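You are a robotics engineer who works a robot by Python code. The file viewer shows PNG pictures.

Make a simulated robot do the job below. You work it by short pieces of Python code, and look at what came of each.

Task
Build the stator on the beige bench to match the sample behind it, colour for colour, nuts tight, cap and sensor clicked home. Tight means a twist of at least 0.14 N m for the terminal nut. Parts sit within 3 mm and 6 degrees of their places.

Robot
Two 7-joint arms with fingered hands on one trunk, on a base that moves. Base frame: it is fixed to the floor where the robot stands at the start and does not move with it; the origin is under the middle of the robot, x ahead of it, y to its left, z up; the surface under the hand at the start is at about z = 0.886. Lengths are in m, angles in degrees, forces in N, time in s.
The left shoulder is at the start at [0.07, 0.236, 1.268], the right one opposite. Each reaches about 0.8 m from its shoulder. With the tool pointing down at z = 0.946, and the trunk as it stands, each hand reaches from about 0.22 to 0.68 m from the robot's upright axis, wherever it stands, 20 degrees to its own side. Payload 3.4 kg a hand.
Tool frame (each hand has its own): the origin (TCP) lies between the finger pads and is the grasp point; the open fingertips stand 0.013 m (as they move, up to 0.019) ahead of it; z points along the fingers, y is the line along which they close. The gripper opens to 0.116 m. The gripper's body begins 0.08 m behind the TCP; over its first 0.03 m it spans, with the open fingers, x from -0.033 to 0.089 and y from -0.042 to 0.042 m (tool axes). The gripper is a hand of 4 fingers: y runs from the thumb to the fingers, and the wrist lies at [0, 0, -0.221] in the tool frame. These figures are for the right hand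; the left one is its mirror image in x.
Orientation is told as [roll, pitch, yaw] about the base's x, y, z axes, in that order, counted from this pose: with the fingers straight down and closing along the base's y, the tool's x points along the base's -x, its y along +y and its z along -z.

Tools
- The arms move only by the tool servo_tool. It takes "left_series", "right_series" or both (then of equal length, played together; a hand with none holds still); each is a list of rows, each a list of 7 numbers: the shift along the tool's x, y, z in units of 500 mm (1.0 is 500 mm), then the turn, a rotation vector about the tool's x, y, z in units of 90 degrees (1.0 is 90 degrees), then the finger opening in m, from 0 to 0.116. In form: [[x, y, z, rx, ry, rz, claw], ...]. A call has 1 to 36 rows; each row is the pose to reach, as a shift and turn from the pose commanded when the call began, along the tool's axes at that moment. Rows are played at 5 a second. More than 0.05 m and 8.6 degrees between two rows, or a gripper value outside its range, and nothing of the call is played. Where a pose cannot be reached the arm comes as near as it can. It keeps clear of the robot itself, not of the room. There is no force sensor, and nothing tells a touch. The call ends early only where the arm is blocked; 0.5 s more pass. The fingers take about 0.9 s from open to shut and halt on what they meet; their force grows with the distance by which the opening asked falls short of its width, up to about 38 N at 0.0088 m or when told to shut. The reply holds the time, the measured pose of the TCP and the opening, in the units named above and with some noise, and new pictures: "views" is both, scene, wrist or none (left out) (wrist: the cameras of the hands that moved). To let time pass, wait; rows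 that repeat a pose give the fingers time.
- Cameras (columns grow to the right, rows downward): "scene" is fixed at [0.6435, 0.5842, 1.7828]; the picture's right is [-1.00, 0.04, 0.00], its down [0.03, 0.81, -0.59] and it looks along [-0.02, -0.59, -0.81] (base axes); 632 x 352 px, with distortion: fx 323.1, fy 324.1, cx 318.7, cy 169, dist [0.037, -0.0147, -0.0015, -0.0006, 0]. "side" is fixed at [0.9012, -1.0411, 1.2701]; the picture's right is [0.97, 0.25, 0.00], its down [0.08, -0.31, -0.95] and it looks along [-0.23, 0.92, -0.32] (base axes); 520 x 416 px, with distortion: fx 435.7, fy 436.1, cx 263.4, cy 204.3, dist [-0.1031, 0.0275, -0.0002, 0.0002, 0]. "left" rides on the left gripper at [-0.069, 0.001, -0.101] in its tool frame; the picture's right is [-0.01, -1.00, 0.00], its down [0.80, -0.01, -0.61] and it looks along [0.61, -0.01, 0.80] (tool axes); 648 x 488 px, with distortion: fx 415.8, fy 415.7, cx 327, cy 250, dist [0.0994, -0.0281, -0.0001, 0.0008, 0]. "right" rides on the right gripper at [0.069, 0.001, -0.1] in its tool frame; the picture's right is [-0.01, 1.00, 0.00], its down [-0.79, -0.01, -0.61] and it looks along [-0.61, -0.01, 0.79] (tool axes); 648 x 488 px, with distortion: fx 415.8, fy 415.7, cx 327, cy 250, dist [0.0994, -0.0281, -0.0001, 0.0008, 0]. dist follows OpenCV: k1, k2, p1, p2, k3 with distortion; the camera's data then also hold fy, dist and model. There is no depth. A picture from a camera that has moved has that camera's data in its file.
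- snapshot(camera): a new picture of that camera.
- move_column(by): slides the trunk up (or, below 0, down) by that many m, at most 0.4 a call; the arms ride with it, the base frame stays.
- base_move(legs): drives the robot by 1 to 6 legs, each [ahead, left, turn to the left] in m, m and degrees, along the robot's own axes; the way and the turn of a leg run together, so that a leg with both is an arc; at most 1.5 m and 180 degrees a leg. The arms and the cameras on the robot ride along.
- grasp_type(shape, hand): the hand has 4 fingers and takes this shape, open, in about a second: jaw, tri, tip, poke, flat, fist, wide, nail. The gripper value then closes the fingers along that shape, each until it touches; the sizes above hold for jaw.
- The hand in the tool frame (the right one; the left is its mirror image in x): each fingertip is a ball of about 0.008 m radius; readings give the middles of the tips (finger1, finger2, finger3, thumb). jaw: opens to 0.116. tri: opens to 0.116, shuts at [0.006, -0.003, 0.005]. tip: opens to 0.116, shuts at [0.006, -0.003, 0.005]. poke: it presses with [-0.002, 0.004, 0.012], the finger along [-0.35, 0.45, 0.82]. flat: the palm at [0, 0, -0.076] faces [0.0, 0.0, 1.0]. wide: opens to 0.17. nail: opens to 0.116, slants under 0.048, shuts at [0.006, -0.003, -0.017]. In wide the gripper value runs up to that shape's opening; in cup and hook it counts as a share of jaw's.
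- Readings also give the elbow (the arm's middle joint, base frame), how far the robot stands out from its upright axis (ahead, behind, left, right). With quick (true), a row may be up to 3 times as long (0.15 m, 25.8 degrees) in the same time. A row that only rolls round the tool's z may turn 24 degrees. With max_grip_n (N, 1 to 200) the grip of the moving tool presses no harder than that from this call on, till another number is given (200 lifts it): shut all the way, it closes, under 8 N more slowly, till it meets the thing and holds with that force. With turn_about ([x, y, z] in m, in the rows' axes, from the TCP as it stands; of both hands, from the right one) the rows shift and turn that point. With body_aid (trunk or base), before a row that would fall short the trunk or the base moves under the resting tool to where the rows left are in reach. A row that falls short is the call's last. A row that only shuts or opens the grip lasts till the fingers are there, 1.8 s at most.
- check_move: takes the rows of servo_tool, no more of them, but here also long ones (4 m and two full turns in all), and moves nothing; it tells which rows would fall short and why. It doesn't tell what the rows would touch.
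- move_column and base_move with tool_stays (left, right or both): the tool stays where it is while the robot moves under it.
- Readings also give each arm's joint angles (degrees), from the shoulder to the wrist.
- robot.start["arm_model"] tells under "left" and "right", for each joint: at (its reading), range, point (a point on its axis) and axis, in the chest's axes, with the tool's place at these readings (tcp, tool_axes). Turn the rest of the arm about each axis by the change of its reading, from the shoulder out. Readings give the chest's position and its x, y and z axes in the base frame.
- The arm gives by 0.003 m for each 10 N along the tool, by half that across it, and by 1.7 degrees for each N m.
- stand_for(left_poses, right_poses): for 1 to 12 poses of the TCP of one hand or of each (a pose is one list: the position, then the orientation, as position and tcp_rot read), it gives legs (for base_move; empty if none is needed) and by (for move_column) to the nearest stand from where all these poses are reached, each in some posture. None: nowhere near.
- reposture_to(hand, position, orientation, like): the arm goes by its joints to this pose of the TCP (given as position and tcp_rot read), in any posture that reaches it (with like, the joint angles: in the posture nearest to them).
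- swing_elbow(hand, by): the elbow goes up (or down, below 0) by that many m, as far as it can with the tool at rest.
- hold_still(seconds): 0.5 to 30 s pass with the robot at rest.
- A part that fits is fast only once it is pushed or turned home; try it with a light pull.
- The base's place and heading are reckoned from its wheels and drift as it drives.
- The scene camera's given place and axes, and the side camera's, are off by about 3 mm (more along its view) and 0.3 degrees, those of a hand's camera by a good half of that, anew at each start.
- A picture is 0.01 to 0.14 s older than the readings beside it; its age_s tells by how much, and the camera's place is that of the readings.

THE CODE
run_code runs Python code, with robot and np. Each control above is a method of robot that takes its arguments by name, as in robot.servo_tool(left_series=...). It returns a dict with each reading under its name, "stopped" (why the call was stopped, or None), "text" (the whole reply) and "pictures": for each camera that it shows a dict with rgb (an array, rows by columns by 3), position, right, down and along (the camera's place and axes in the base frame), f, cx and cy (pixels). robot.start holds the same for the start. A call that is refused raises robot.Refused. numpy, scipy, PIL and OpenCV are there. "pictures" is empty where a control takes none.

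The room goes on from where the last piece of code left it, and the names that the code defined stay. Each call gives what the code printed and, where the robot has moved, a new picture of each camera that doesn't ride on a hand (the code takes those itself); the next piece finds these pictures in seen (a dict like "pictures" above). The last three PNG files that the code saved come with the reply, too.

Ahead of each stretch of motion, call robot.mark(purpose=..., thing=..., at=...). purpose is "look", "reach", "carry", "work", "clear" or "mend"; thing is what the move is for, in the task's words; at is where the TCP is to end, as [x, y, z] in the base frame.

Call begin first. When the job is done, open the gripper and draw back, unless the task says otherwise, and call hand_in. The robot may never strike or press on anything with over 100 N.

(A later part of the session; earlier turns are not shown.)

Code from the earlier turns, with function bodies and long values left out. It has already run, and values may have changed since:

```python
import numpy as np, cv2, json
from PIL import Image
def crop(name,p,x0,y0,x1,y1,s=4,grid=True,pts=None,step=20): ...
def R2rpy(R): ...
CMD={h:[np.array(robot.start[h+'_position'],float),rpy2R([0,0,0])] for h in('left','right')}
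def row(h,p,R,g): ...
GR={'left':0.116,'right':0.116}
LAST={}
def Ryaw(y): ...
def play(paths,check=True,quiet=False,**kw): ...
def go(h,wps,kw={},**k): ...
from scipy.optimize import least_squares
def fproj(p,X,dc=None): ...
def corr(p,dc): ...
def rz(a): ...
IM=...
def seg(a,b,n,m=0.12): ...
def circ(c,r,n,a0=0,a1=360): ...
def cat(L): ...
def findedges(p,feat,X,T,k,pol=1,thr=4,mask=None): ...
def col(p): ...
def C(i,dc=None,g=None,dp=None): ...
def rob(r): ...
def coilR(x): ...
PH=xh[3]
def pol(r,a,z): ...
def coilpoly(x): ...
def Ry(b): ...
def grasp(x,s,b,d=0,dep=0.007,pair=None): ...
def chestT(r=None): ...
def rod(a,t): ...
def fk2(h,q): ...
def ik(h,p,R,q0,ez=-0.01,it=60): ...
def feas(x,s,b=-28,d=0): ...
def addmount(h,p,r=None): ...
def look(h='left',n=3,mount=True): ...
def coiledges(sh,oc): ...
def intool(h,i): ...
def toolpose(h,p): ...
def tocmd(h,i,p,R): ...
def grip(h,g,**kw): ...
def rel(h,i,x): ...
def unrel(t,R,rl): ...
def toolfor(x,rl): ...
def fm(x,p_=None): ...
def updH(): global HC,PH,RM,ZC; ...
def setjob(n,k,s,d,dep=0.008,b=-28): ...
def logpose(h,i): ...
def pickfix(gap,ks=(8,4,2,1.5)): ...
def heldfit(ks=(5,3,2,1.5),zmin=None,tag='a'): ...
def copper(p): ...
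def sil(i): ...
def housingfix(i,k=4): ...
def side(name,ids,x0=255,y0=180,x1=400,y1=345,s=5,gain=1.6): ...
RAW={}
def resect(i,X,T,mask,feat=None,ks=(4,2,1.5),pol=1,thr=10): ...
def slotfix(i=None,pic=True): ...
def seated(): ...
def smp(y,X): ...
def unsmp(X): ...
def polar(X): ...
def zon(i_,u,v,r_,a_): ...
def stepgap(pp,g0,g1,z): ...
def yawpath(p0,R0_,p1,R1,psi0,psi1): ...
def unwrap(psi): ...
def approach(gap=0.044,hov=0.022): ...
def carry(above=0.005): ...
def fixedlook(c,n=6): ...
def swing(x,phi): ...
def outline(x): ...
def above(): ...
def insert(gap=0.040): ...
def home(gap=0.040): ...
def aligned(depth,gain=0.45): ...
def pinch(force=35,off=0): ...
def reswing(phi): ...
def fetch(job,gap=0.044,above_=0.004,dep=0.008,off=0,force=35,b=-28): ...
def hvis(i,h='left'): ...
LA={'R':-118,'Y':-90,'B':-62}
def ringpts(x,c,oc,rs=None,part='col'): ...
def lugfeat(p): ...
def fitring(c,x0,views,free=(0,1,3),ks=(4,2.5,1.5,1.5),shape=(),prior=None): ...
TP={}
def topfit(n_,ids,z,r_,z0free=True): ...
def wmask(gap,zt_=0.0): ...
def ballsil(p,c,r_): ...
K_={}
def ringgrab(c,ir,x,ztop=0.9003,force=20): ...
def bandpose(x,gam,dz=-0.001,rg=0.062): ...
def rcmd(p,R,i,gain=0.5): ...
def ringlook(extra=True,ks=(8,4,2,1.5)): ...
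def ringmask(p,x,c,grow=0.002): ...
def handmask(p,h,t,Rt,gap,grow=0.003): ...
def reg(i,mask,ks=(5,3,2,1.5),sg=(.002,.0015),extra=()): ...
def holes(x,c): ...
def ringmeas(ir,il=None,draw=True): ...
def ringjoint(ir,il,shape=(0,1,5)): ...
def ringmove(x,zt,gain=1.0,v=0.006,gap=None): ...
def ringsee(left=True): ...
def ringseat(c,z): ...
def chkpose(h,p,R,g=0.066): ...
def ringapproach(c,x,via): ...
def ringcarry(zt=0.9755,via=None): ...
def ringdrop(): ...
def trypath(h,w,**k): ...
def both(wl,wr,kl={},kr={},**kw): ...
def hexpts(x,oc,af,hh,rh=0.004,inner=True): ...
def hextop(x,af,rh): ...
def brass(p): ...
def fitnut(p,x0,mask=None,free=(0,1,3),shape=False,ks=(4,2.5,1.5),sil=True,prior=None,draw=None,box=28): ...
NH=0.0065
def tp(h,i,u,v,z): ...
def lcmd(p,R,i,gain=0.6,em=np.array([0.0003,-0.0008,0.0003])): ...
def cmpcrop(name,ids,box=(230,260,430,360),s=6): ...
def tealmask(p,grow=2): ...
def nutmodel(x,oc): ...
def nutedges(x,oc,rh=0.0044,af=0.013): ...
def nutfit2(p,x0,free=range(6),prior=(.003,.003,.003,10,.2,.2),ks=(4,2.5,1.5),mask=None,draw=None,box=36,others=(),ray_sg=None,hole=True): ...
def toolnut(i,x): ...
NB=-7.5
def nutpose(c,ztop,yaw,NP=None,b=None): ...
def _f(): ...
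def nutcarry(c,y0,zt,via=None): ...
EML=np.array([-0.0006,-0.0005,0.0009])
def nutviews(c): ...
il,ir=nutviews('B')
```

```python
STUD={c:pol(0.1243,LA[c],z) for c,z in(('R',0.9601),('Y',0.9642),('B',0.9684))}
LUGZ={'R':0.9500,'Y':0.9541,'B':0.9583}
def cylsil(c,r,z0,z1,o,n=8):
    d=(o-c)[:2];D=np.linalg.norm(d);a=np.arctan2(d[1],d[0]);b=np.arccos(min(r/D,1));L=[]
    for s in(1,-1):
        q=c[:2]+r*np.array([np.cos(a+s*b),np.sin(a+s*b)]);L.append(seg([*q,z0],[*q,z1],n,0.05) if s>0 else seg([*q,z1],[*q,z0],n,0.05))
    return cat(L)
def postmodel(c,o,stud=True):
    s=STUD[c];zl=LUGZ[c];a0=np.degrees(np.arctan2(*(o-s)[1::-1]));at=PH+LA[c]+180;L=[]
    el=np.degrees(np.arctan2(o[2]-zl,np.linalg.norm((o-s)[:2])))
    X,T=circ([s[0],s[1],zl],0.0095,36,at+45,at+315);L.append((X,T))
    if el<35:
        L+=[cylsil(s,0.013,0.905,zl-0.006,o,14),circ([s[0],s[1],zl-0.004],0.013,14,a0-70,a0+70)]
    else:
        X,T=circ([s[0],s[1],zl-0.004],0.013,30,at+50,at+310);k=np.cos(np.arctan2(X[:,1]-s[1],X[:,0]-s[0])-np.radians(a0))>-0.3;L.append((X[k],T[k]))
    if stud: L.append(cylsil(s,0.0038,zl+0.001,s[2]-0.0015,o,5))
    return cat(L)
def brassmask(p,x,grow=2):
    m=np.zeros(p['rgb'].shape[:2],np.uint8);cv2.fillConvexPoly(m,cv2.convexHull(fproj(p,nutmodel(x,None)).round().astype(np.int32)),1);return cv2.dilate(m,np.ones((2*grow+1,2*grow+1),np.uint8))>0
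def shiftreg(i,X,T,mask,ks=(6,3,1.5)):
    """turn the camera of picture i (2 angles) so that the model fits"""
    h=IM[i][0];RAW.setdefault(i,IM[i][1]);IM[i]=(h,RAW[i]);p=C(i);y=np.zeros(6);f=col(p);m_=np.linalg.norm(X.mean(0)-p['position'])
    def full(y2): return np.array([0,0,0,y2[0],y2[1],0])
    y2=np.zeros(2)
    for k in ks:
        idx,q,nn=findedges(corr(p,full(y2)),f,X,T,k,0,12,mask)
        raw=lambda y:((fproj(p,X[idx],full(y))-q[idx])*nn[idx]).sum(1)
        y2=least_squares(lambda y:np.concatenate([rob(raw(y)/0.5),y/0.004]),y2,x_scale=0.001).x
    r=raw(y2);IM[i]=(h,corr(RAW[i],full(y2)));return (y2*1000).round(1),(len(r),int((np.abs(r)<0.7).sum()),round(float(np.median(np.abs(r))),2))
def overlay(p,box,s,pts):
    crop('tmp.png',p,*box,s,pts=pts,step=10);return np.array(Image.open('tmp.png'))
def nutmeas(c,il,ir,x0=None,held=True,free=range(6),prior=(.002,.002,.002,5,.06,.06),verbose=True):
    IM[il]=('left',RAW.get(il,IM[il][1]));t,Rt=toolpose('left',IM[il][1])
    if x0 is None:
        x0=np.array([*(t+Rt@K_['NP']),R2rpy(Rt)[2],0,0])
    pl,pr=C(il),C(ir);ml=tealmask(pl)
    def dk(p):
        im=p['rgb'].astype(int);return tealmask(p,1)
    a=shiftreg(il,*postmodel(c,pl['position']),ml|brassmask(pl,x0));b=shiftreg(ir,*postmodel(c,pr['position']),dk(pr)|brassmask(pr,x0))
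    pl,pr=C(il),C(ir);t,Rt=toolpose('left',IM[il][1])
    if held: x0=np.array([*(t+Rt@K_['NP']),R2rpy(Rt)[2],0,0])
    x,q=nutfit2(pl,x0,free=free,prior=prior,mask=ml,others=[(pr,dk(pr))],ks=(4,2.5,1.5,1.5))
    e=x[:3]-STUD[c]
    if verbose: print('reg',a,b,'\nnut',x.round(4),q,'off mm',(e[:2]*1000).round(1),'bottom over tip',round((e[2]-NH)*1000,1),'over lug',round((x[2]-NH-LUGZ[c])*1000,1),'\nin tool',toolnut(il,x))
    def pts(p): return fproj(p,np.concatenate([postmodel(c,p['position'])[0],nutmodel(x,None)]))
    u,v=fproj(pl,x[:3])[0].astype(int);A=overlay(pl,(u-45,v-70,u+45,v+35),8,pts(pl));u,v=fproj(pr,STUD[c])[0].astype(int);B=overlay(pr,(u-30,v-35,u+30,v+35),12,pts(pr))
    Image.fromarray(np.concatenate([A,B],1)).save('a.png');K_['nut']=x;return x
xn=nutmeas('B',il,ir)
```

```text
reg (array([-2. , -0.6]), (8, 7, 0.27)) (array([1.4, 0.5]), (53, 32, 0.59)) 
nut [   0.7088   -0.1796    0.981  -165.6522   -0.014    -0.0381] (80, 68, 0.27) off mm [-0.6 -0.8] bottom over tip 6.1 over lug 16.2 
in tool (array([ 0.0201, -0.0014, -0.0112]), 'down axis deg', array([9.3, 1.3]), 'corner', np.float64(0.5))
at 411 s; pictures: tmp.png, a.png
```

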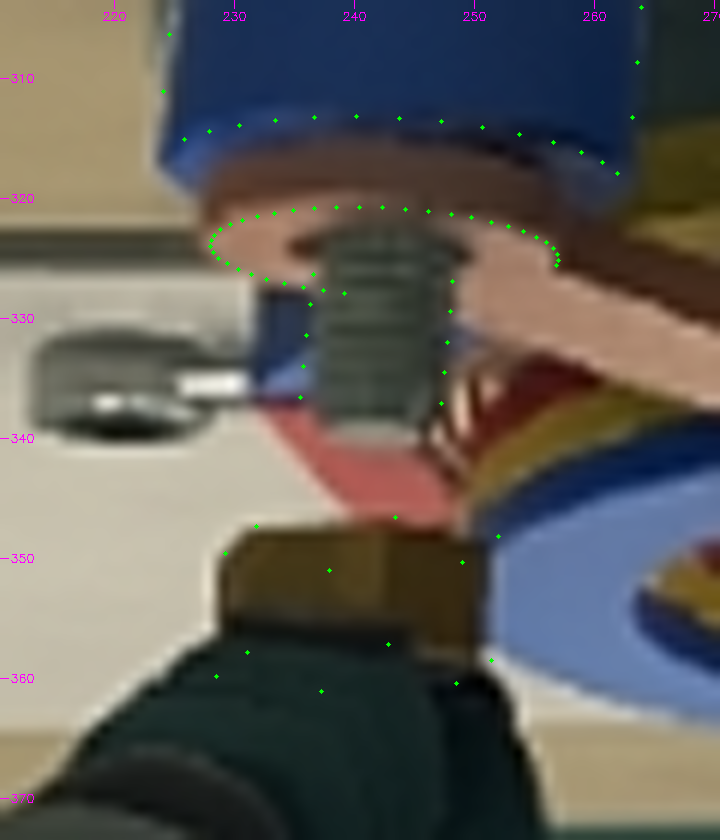

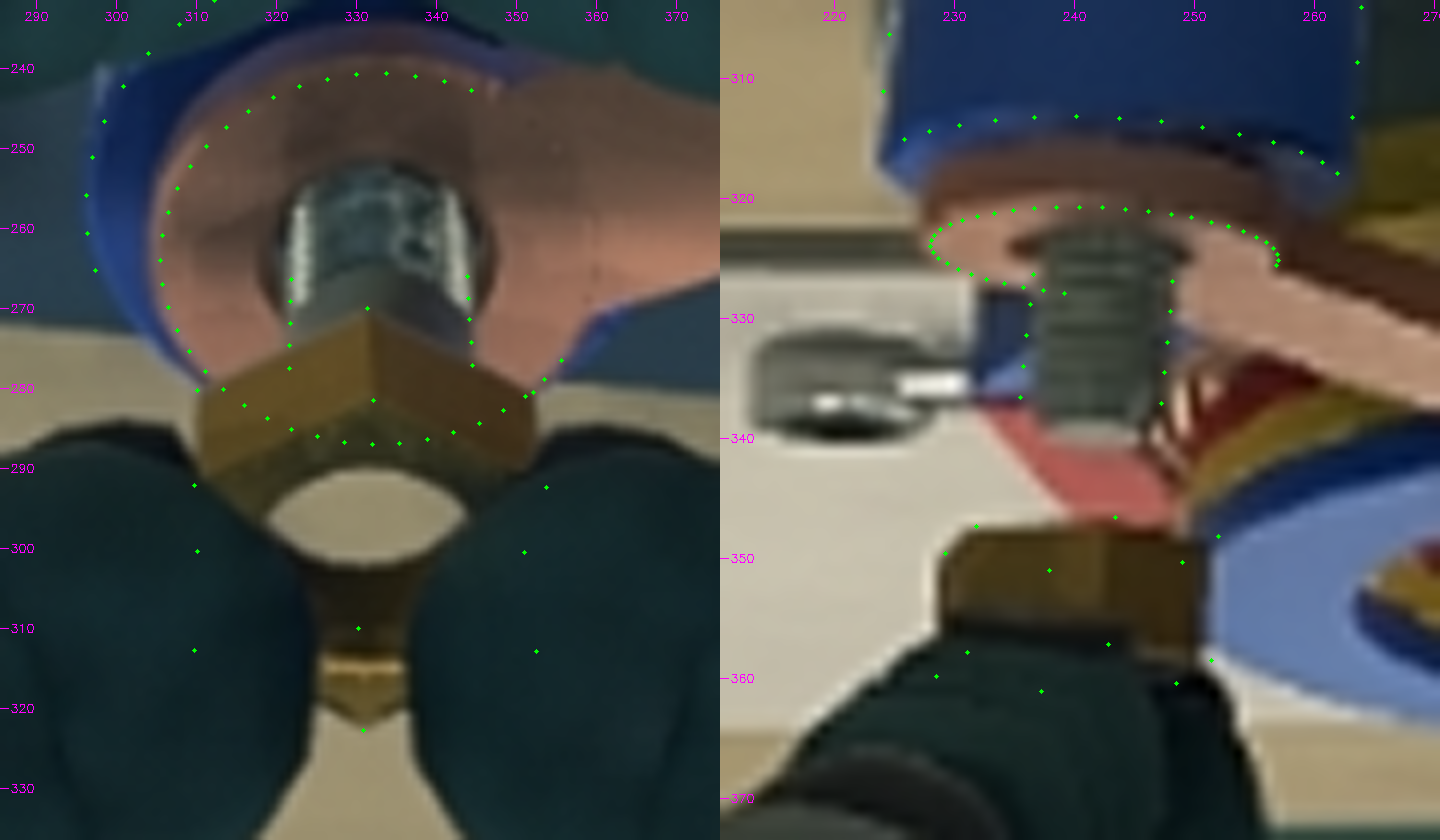

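```python
def tealmask(p,grow=2):
    im=p['rgb'].astype(int);m=((im[...,1]-im[...,0]>6)&(np.abs(im[...,2]-im[...,1])<16)&(im.sum(2)<300)&(im[...,1]>1.35*im[...,0])).astype(np.uint8)
    return cv2.dilate(cv2.morphologyEx(m,cv2.MORPH_OPEN,np.ones((3,3),np.uint8)),np.ones((2*grow+1,2*grow+1),np.uint8))>0
def postmodel(c,o,stud=True):
    s=STUD[c];zl=LUGZ[c];a0=np.degrees(np.arctan2(*(o-s)[1::-1]));at=PH+LA[c]+180;L=[]
    el=np.degrees(np.arctan2(o[2]-zl,np.linalg.norm((o-s)[:2])))
    L.append(circ([s[0],s[1],zl],0.0099,36,at+45,at+315))
    if el<35:
        L+=[cylsil(s,0.013,0.915,zl-0.006,o,20),circ([s[0],s[1],zl-0.004],0.013,14,a0-70,a0+70)]
    else:
        X,T=circ([s[0],s[1],zl-0.004],0.013,30,at+50,at+310);k=np.cos(np.arctan2(X[:,1]-s[1],X[:,0]-s[0])-np.radians(a0))>-0.3;L.append((X[k],T[k]))
    if stud: L.append(cylsil(s,0.0037,zl+0.001,s[2]-0.0015,o,8))
    return cat(L)
def nutmeas(c,il,ir,x0=None,verbose=True,upd=True,zg=0):
    IM[il]=('left',RAW.get(il,IM[il][1]));IM[ir]=('right',RAW.get(ir,IM[ir][1]));t,Rt=toolpose('left',IM[il][1]);held=x0 is None
    if held: x0=np.array([*(t+Rt@K_['NP']),R2rpy(Rt)[2],0,0])
    pl,pr=C(il),C(ir);ml=tealmask(pl);mr=tealmask(pr,1)
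    xl,ql=nutfit2(pl,x0,prior=(.0015,.0015,.0007,8,.08,.08),mask=ml,ks=(5,3,1.5));rl=rel('left',il,xl);tn=toolnut(il,xl)
    a=shiftreg(il,*postmodel(c,pl['position']),ml|brassmask(pl,xl));b=shiftreg(ir,*postmodel(c,pr['position']),mr|brassmask(pr,xl))
    pl,pr=C(il),C(ir);t,Rt=toolpose('left',IM[il][1]);xl=unrel(t,Rt,rl)
    xr,qr=nutfit2(pr,xl,free=(0,1,2),prior=(.003,.003,.003,1,1,1),mask=mr,ks=(3,2,1.5))
    def ax(p,X):
        d=X-p['position'];d/=np.linalg.norm(d);u=np.cross(d,[0,0,1]);u/=np.linalg.norm(u);return u,np.cross(u,d)
    ul,vl=ax(pl,xl[:3]);ur,vr=ax(pr,xr[:3]);A=np.array([ul/0.2,vl/0.6,ur/0.25,vr/0.35]);B=np.array([A[0]@xl[:3],A[1]@xl[:3],A[2]@xr[:3],A[3]@xr[:3]])
    x=xl.copy();x[:3]=np.linalg.lstsq(A,B,rcond=None)[0];e=x[:3]-STUD[c]
    if verbose: print('reg',a,b,ql,qr,'res',((A@x[:3]-B)*1000).round(1),'\nnut',x.round(4),'off mm',(e[:2]*1000).round(1),'bottom over tip',round((e[2]-NH)*1000,1),'over lug',round((x[2]-NH-LUGZ[c])*1000,1),'\nin tool',tn)
    def pts(p,x): return fproj(p,np.concatenate([postmodel(c,p['position'])[0],nutmodel(x,None)]))
    u,v=fproj(pl,x[:3])[0].astype(int);A=overlay(pl,(u-45,v-70,u+45,v+35),8,pts(pl,xl));u,v=fproj(pr,STUD[c])[0].astype(int);B=overlay(pr,(u-30,v-35,u+30,v+35),12,pts(pr,xr))
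    Image.fromarray(np.concatenate([A,B],1)).save('a.png');K_['nut']=x;K_['RLn']=rl;return x
def overlay(p,box,s,pts):
    crop('/tmp/ov.png',p,*box,s,pts=pts,step=10);im=np.array(Image.open('/tmp/ov.png'));import os;os.remove('/tmp/ov.png');return im
xn=nutmeas('B',il,ir)
def nutmove(c,x,dz,gain=0.7,v=0.002):
    p0,Rs=CMD['left'];dxy=np.array([*(STUD[c]-x[:3])[:2],0])*gain
    go('left',[(p0+dxy+[0,0,dz*0.25],Rs,None,v),(p0+dxy+[0,0,dz],Rs,None,v)],blend=0.0005,kw=dict(quiet=True))
def nutsee(c,x0=None):
    il=look('left',4);ir=look('right',4);logpose('left',il);K_['il']=il;K_['i']=ir;return nutmeas(c,il,ir,x0)
nutmove('B',xn,STUD['B'][2]+NH+0.001-xn[2]);xn=nutsee('B')
```

```text
reg (array([-1.9,  1.3]), (31, 25, 0.25)) (array([1.2, 0.2]), (85, 52, 0.43)) (36, 35, 0.12) (33, 32, 0.13) res [-0.1 -1.7  0.6  0.6] 
nut [   0.7095   -0.1793    0.9812 -165.8018   -0.0034   -0.0422] off mm [ 0.2 -0.5] bottom over tip 6.3 over lug 16.4 
in tool (array([ 0.0205, -0.0014, -0.0107]), 'down axis deg', array([9.7, 0.7]), 'corner', np.float64(0.6))
l159 arm err mm [-1.9 -1.2  1.7] deg [-0.12  0.07 -0.07]
reg (array([-0.2,  1.8]), (17, 16, 0.13)) (array([1.1, 0.1]), (88, 60, 0.44)) (30, 25, 0.16) (26, 24, 0.09) res [ 0.  0. -0. -0.] 
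nut [   0.7094   -0.1787    0.9751 -166.3591   -0.0141   -0.0337] off mm [0.1 0.1] bottom over tip 0.2 over lug 10.3 
in tool (array([ 0.0202, -0.0014, -0.011 ]), 'down axis deg', array([9.2, 1.2]), 'corner', np.float64(1.3))
at 412 s; pictures: scene, side, a.png
```

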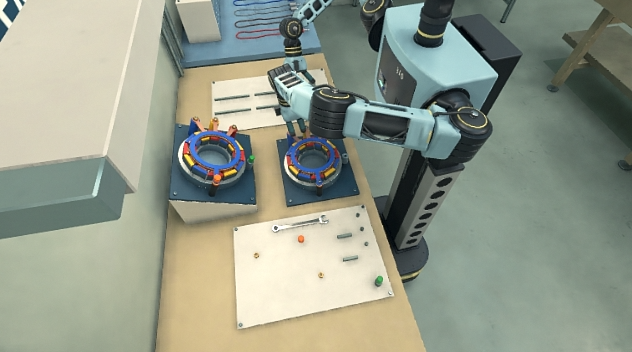

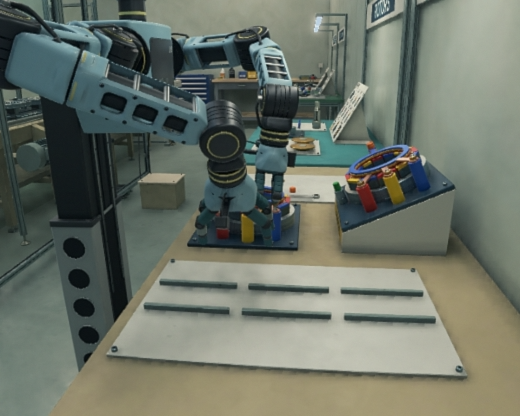

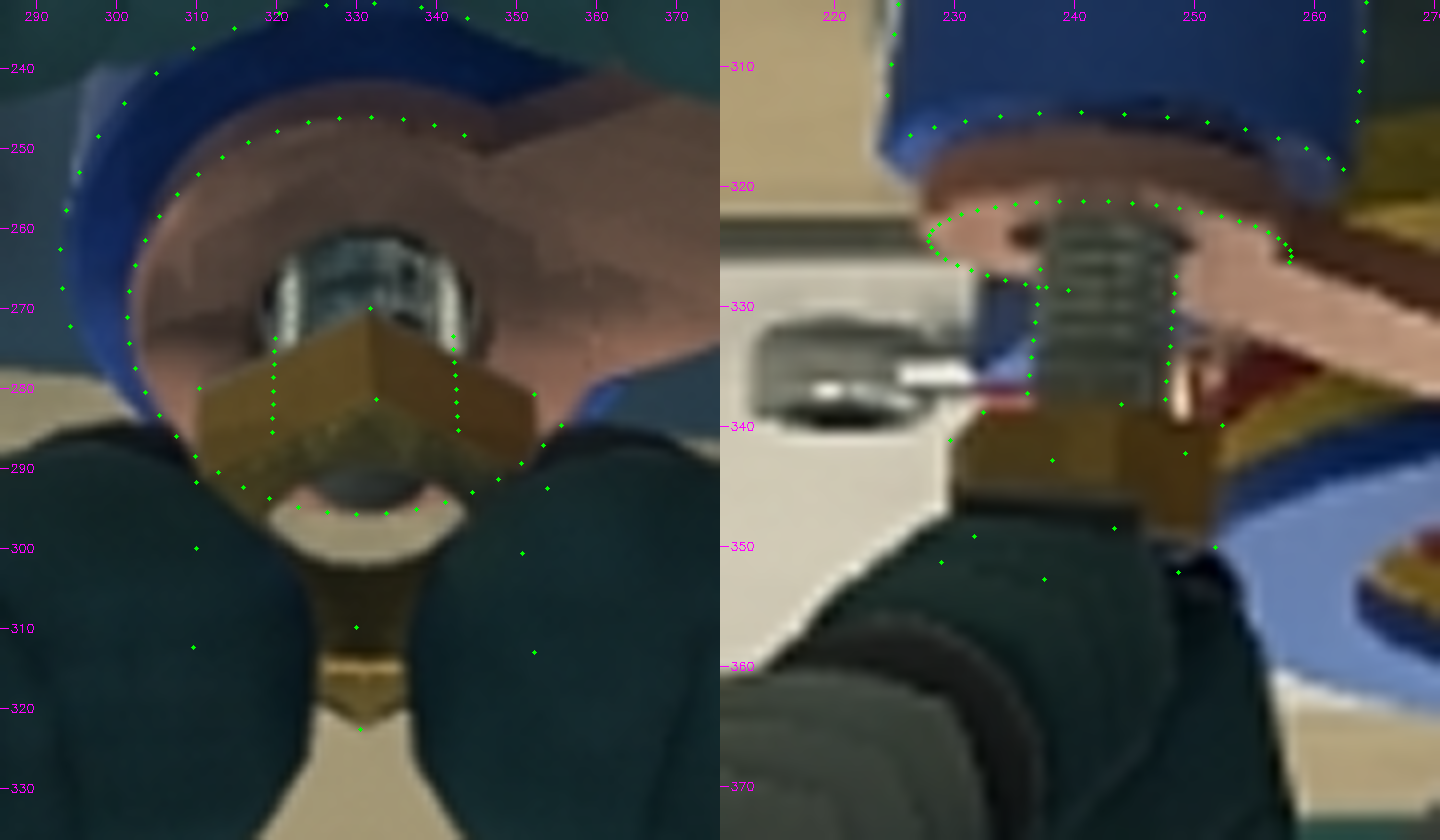

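```python
K_['NP']=np.array([0.0202,-0.0014,-0.011])
K_['z0']=(CMD['left'][0][2],xn[2])
nutmove('B',xn,-0.004,gain=0.3,v=0.0015);xn=nutsee('B');print(LAST['left_fingertips'])
```

```text
l161 arm err mm [-1.1 -1.3  2.9] deg [-0.14  0.07 -0.15]
reg (array([-0.3,  2. ]), (20, 16, 0.13)) (array([ 1.2, -0.5]), (74, 45, 0.47)) (21, 15, 0.39) (25, 16, 0.31) res [-0.1 -2.   0.7  0.7] 
nut [   0.7092   -0.1795    0.9713 -164.9319    0.0953   -0.1038] off mm [-0.1 -0.7] bottom over tip -3.6 over lug 6.5 
in tool (array([ 0.0197, -0.0012, -0.0111]), 'down axis deg', array([14.6, -3.9]), 'corner', np.float64(0.0))
[[-0.0191, 0.0069, -0.0193], [0.0193, 0.009, -0.0194], [0.0193, -0.0091, -0.0196], [-0.0185, -0.0059, -0.0177]]
at 413 s; pictures: scene, side, a.png
```

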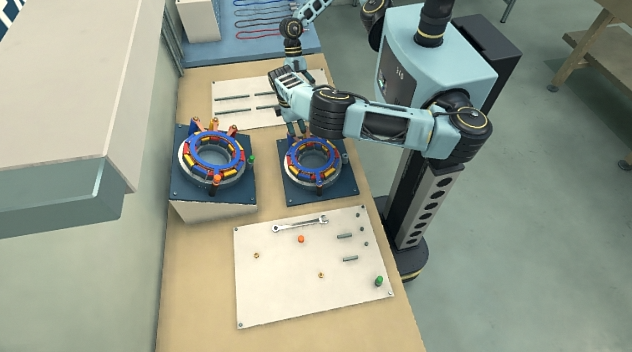

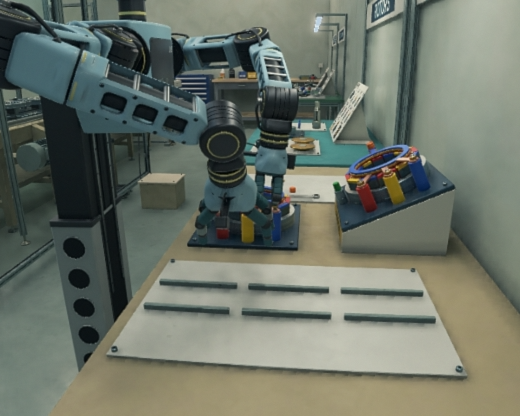

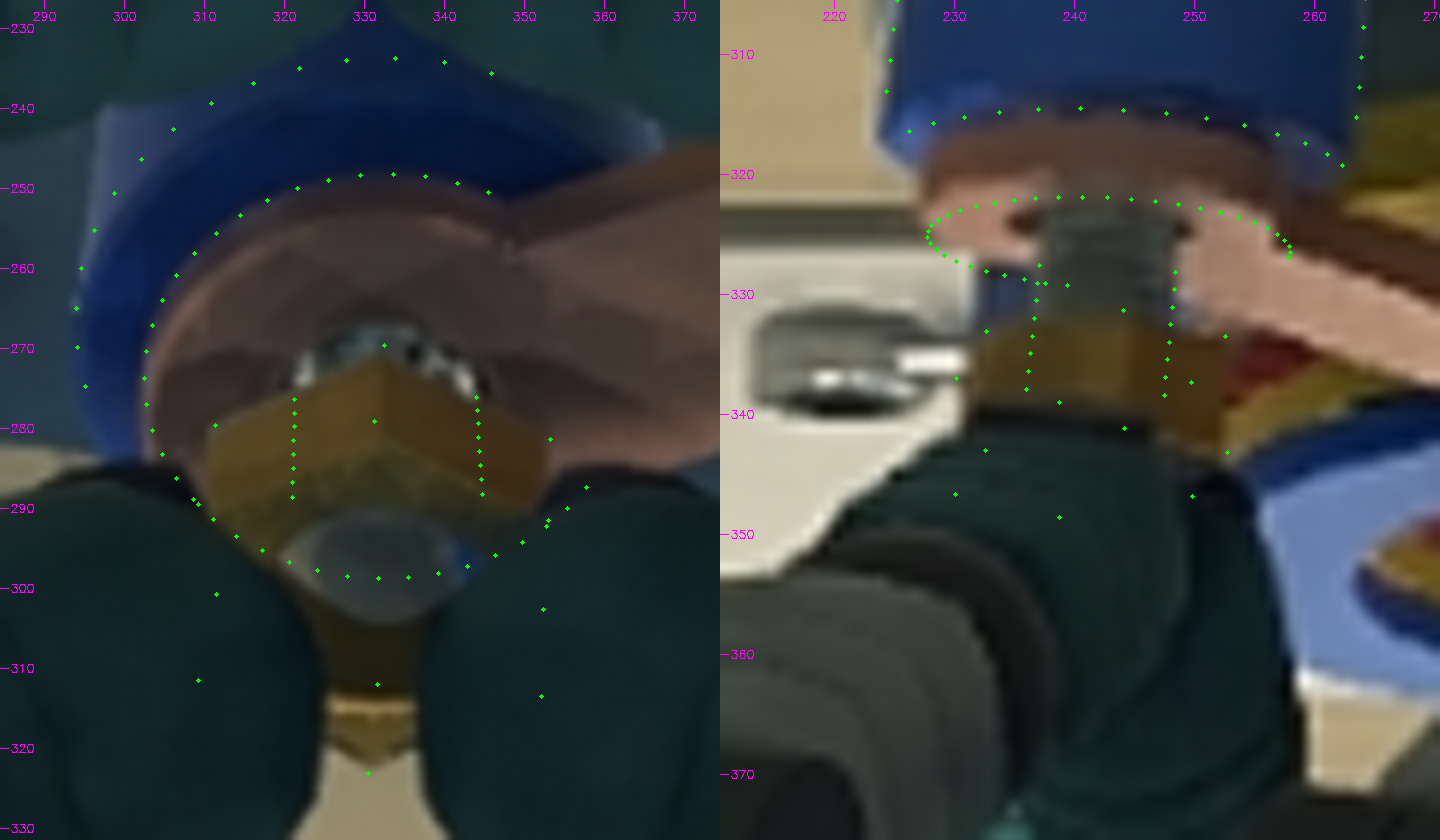

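```python
def pair(name,ils,irs,c):
    rows=[]
    for il,ir in zip(ils,irs):
        u,v=fproj(C(ir),STUD[c])[0].astype(int)
        A=overlay(IM[il][1],(331-60,235,331+60,335),6,None);B=overlay(IM[ir][1],(u-30,v-30,u+30,v+20),12,None);rows.append(np.concatenate([A,B],1))
    Image.fromarray(np.clip(np.concatenate(rows,0).astype(float)*1.4,0,255).astype(np.uint8)).save(name)
def step(c,name='a.png'):
    a,b=K_['il'],K_['i'];il=look('left',4);ir=look('right',4);logpose('left',il);K_['il']=il;K_['i']=ir;pair(name,[a,il],[b,ir],c);print(LAST['left_fingertips'])
go('left',[(CMD['left'][0]+[0,0.0002,-0.0025],CMD['left'][1],None,0.0012)],kw=dict(quiet=True));step('B')
```

```text
l163 arm err mm [-0.8 -0.5  3.4] deg [-0.05 -0.15 -0.05]
[[-0.0191, 0.0069, -0.0193], [0.0193, 0.009, -0.0194], [0.019, -0.0099, -0.0185], [-0.0185, -0.0059, -0.0177]]
at 414 s; pictures: scene, side, a.png
```

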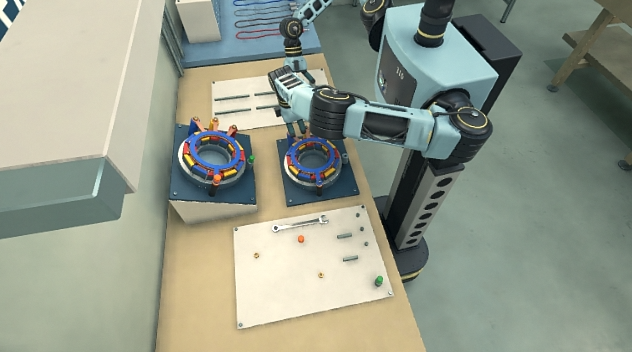

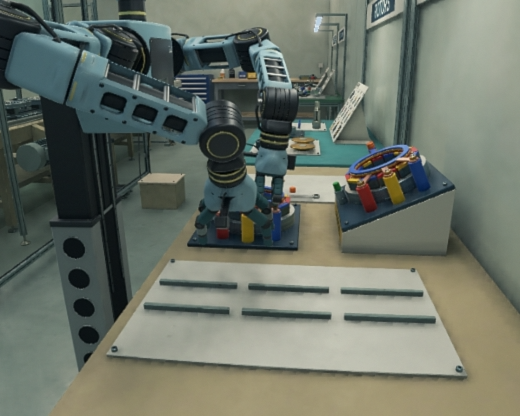

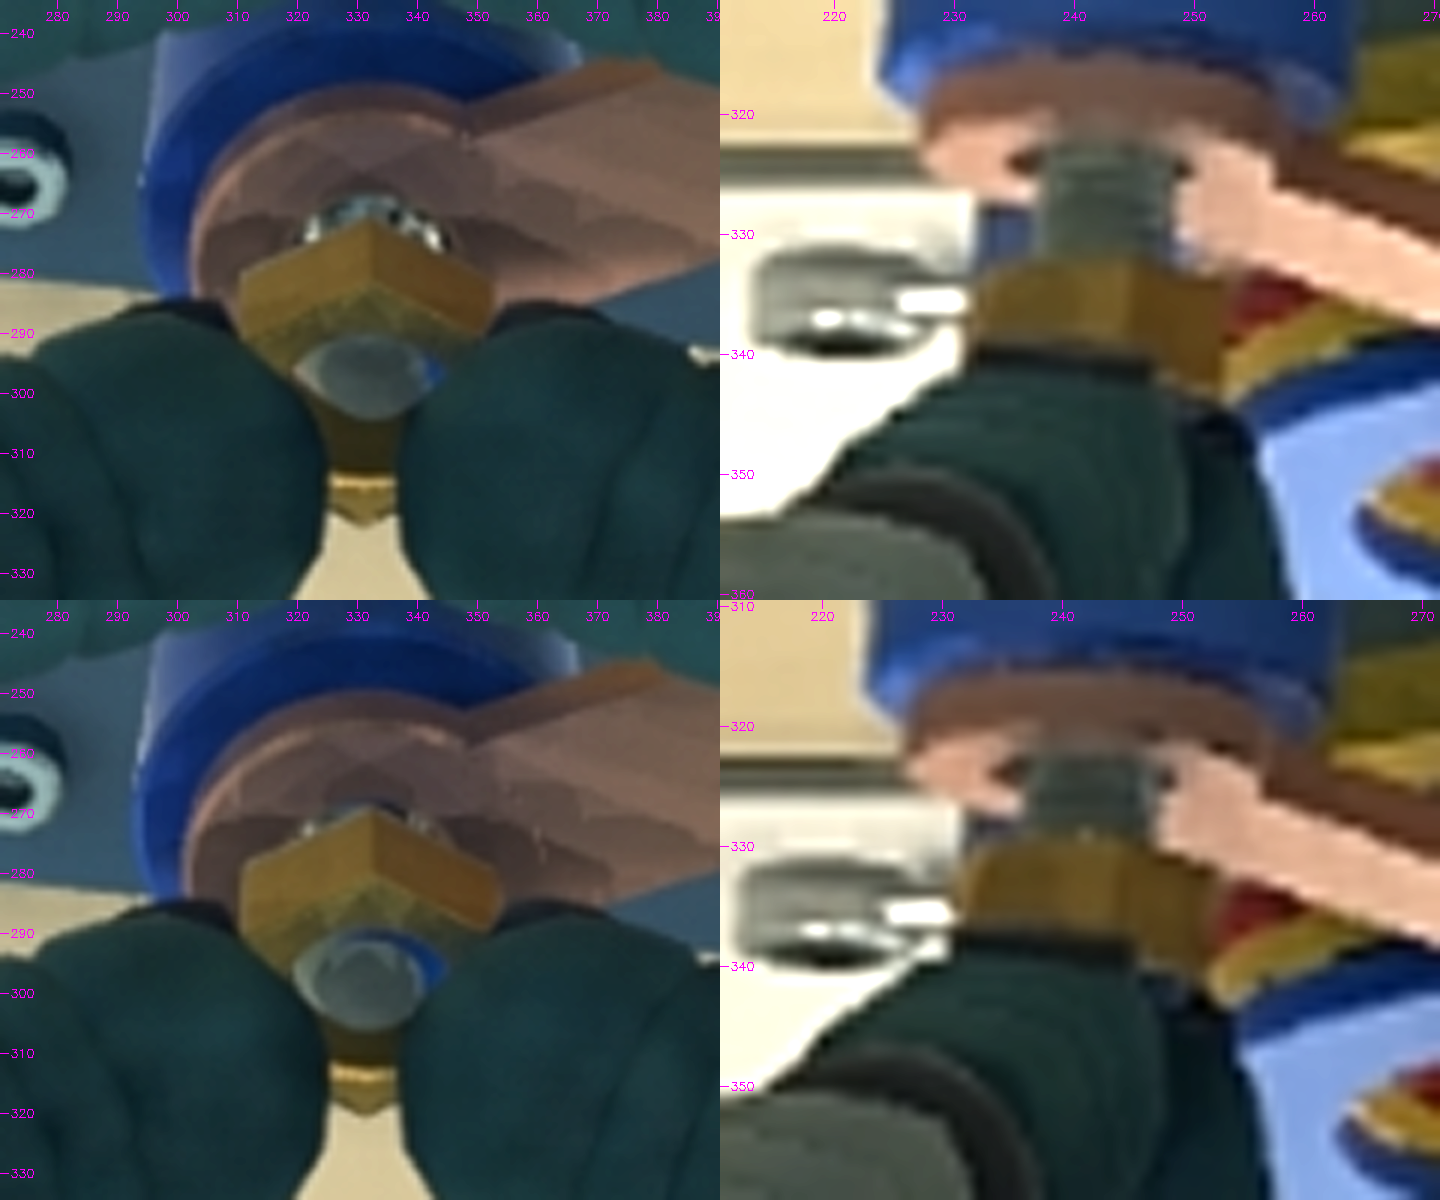

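```python
def pair(name,ils,irs,c):
    rows=[];u,v={'B':(242,339),'Y':(331,326),'R':(418,325)}[c]
    for il,ir in zip(ils,irs):
        A=overlay(IM[il][1],(331-60,235,331+60,335),6,None);B=overlay(IM[ir][1],(u-30,v-32,u+30,v+18),12,None);rows.append(np.concatenate([A,B],1))
    Image.fromarray(np.clip(np.concatenate(rows,0).astype(float)*1.4,0,255).astype(np.uint8)).save(name)
go('left',[(CMD['left'][0]+[0,-0.0002,-0.0015],CMD['left'][1],None,0.001)],kw=dict(quiet=True));step('B')
```

```text
l165 arm err mm [-0.6 -1.3  3. ] deg [-0.14 -0.15 -0.08]
[[-0.0191, 0.0069, -0.0193], [0.0193, 0.009, -0.0194], [0.0193, -0.0101, -0.0196], [-0.0185, -0.0059, -0.0177]]
at 415 s; pictures: scene, side, a.png
```

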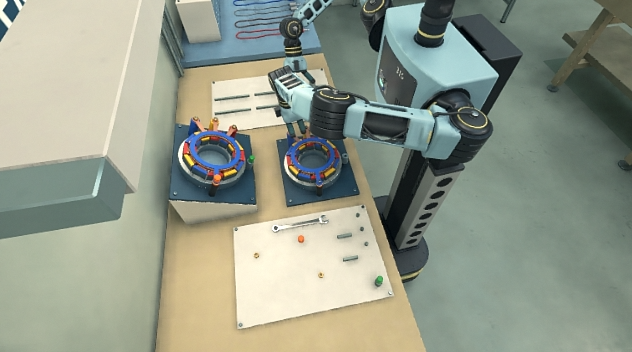

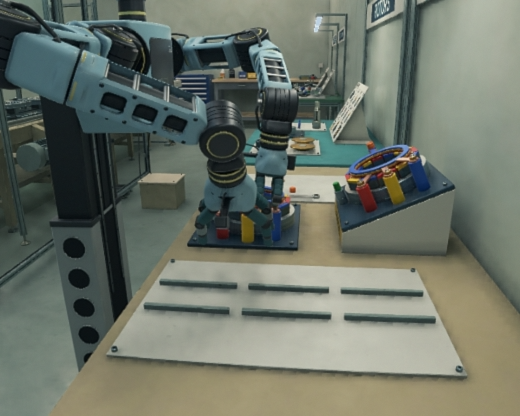

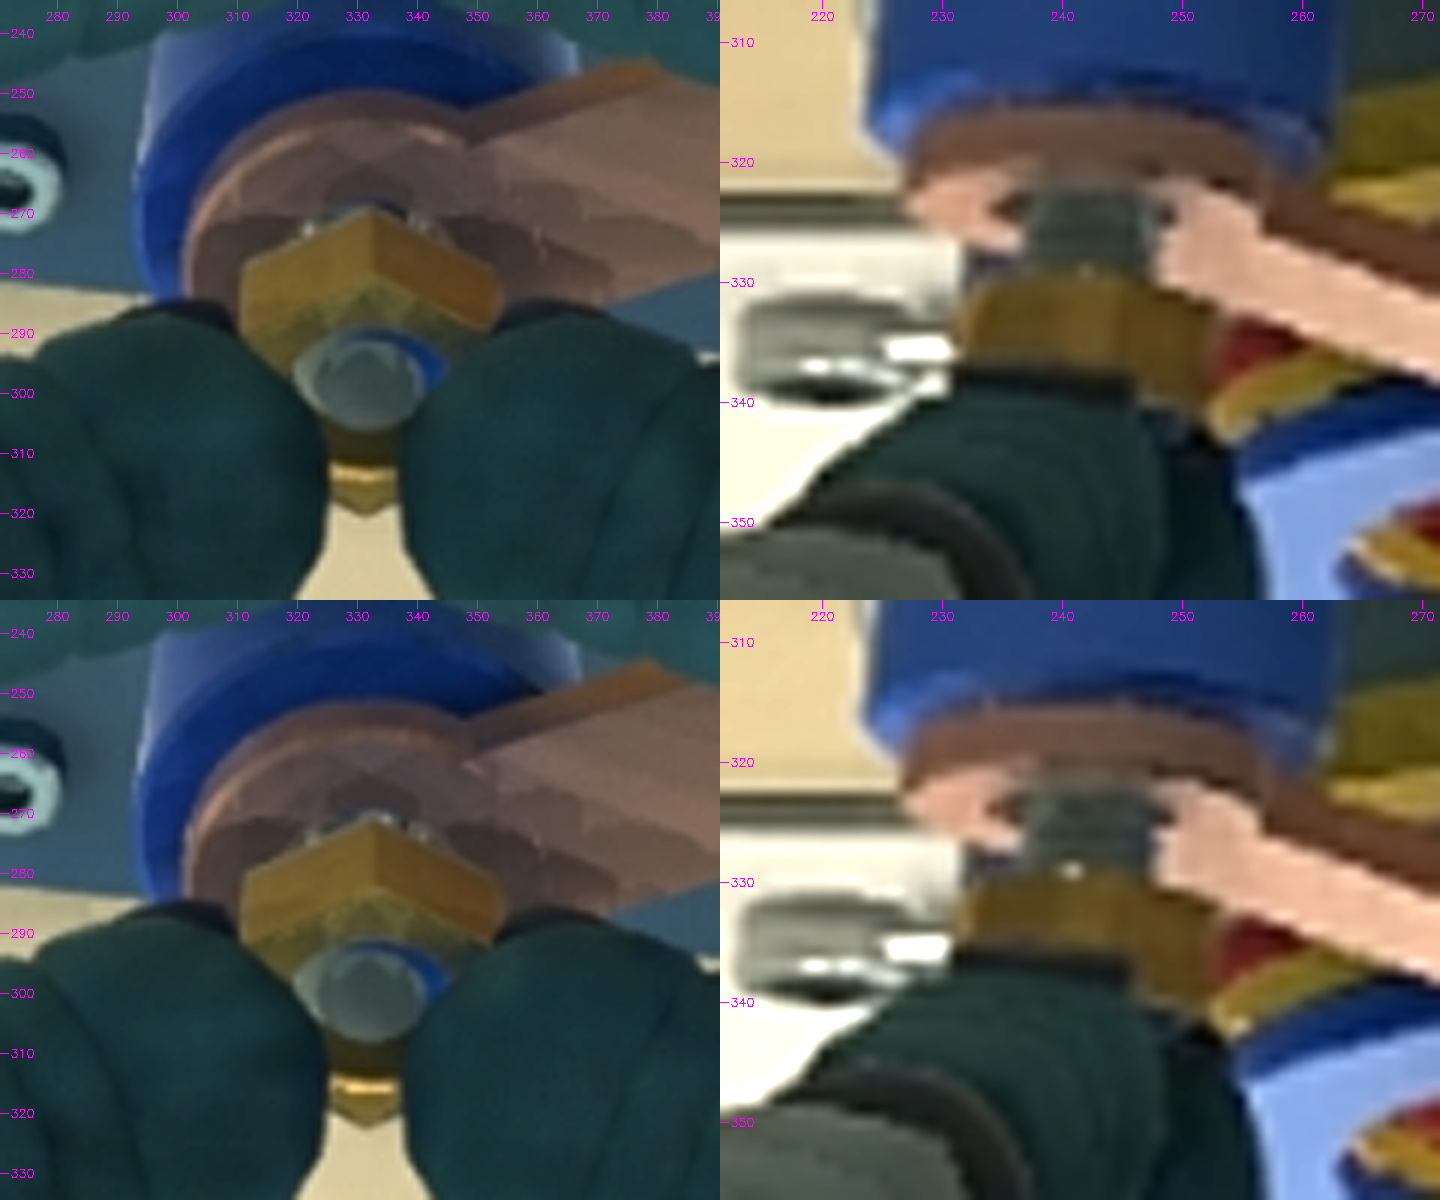

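```python
def turnrows(da,dz,g=None,NP=None,wmax=8.4,dxy=(0,0),e0=True,e1=True):
    p0,Rs=CMD['left'];NP=K_['NP'] if NP is None else NP;c=p0+Rs@NP;g=GR['left'] if g is None else g
    w=([0.5] if e0 else [])+[1]*max(0,int(np.ceil(abs(da)/wmax-0.5*e0-0.5*e1)))+([0.5] if e1 else []);u=np.cumsum(w)/np.sum(w);out=[]
    for s in u:
        Rk=rz(da*s)@Rs;out.append((c+np.array([dxy[0],dxy[1],dz])*s-Rk@NP,Rk,g))
    return out
robot.mark(purpose='work',thing='terminal nut',at=[float(v) for v in CMD['left'][0]])
r=play({'left':turnrows(-168,-0.0007)},quiet=True);print(r['left_joint angles'],r['left_tcp_rot']);step('B')
```

```text
[94.1, -17.0, -112.1, 72.3, -86.2, 70.4, 14.0] [-0.2, -7.2, 27.1]
l167 arm err mm [-1.4  0.8  3.9] deg [-0.39  0.02  0.25]
[[-0.0191, 0.0069, -0.0193], [0.0193, 0.009, -0.0194], [0.0193, -0.0101, -0.0196], [-0.0185, -0.0059, -0.0177]]
at 420 s; pictures: scene, side, a.png
```

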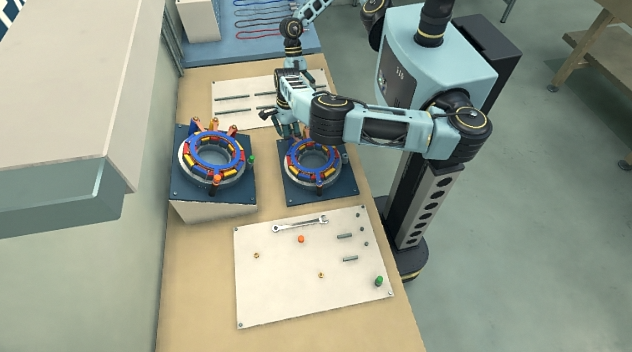

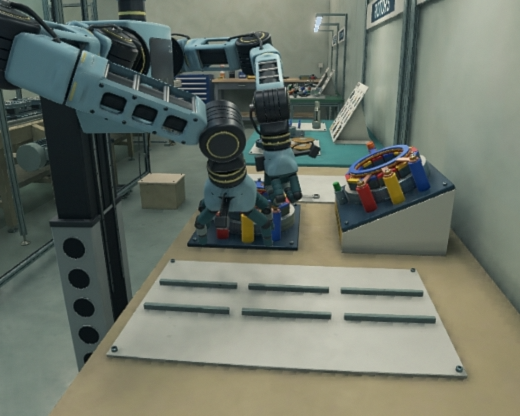

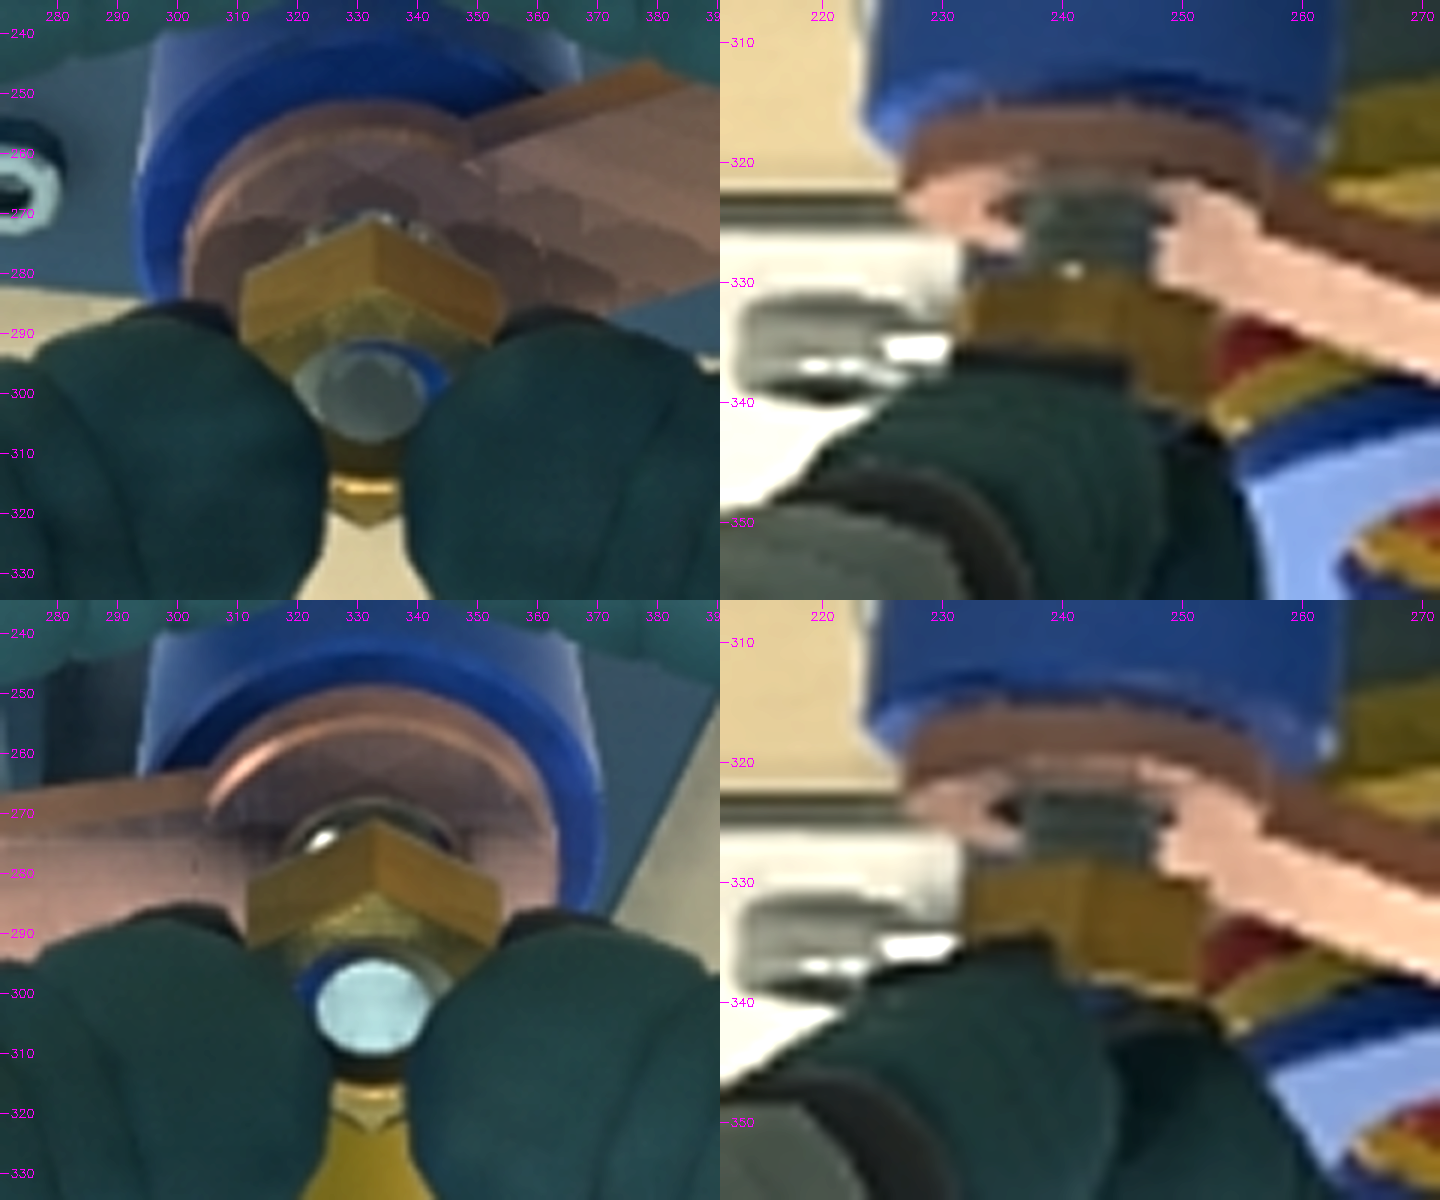

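```python
r=play({'left':turnrows(-168,-0.0005)},quiet=True);print(r['left_joint angles'],r['left_tcp_rot']);step('B')
def nutv(ir,c):
    im=IM[ir][1]['rgb'].astype(float);u,v={'B':(242,339),'Y':(331,326),'R':(418,325)}[c]
    col_=im[v-30:v+8,u-3:u+4].mean(1);return col_
for i in('r166','r168',K_['i']):
    cc=nutv(i,'B');print(i,[(309+k,int(a[0]-a[2])) for k,a in enumerate(cc) if 12<=k<=26])
```

```text
[85.6, -14.5, -103.6, 69.3, -82.3, 73.9, -160.9] [0.3, -7.7, -140.9]
l169 arm err mm [-0.7 -0.8  4.6] deg [-0.18  0.02  0.07]
[[-0.0191, 0.0069, -0.0193], [0.0193, 0.009, -0.0194], [0.0193, -0.0101, -0.0196], [-0.0185, -0.0059, -0.0177]]
r166 [(321, 18), (322, 12), (323, 5), (324, 1), (325, 0), (326, 0), (327, 1), (328, 7), (329, 21), (330, 36), (331, 44), (332, 46), (333, 46), (334, 42), (335, 31)]
r168 [(321, 26), (322, 16), (323, 6), (324, 0), (325, -2), (326, -1), (327, 4), (328, 18), (329, 37), (330, 48), (331, 53), (332, 54), (333, 53), (334, 49), (335, 44)]
r170 [(321, 17), (322, 9), (323, 4), (324, 2), (325, 2), (326, 7), (327, 20), (328, 35), (329, 45), (330, 48), (331, 47), (332, 45), (333, 41), (334, 38), (335, 35)]
at 425 s; pictures: scene, side, a.png
```

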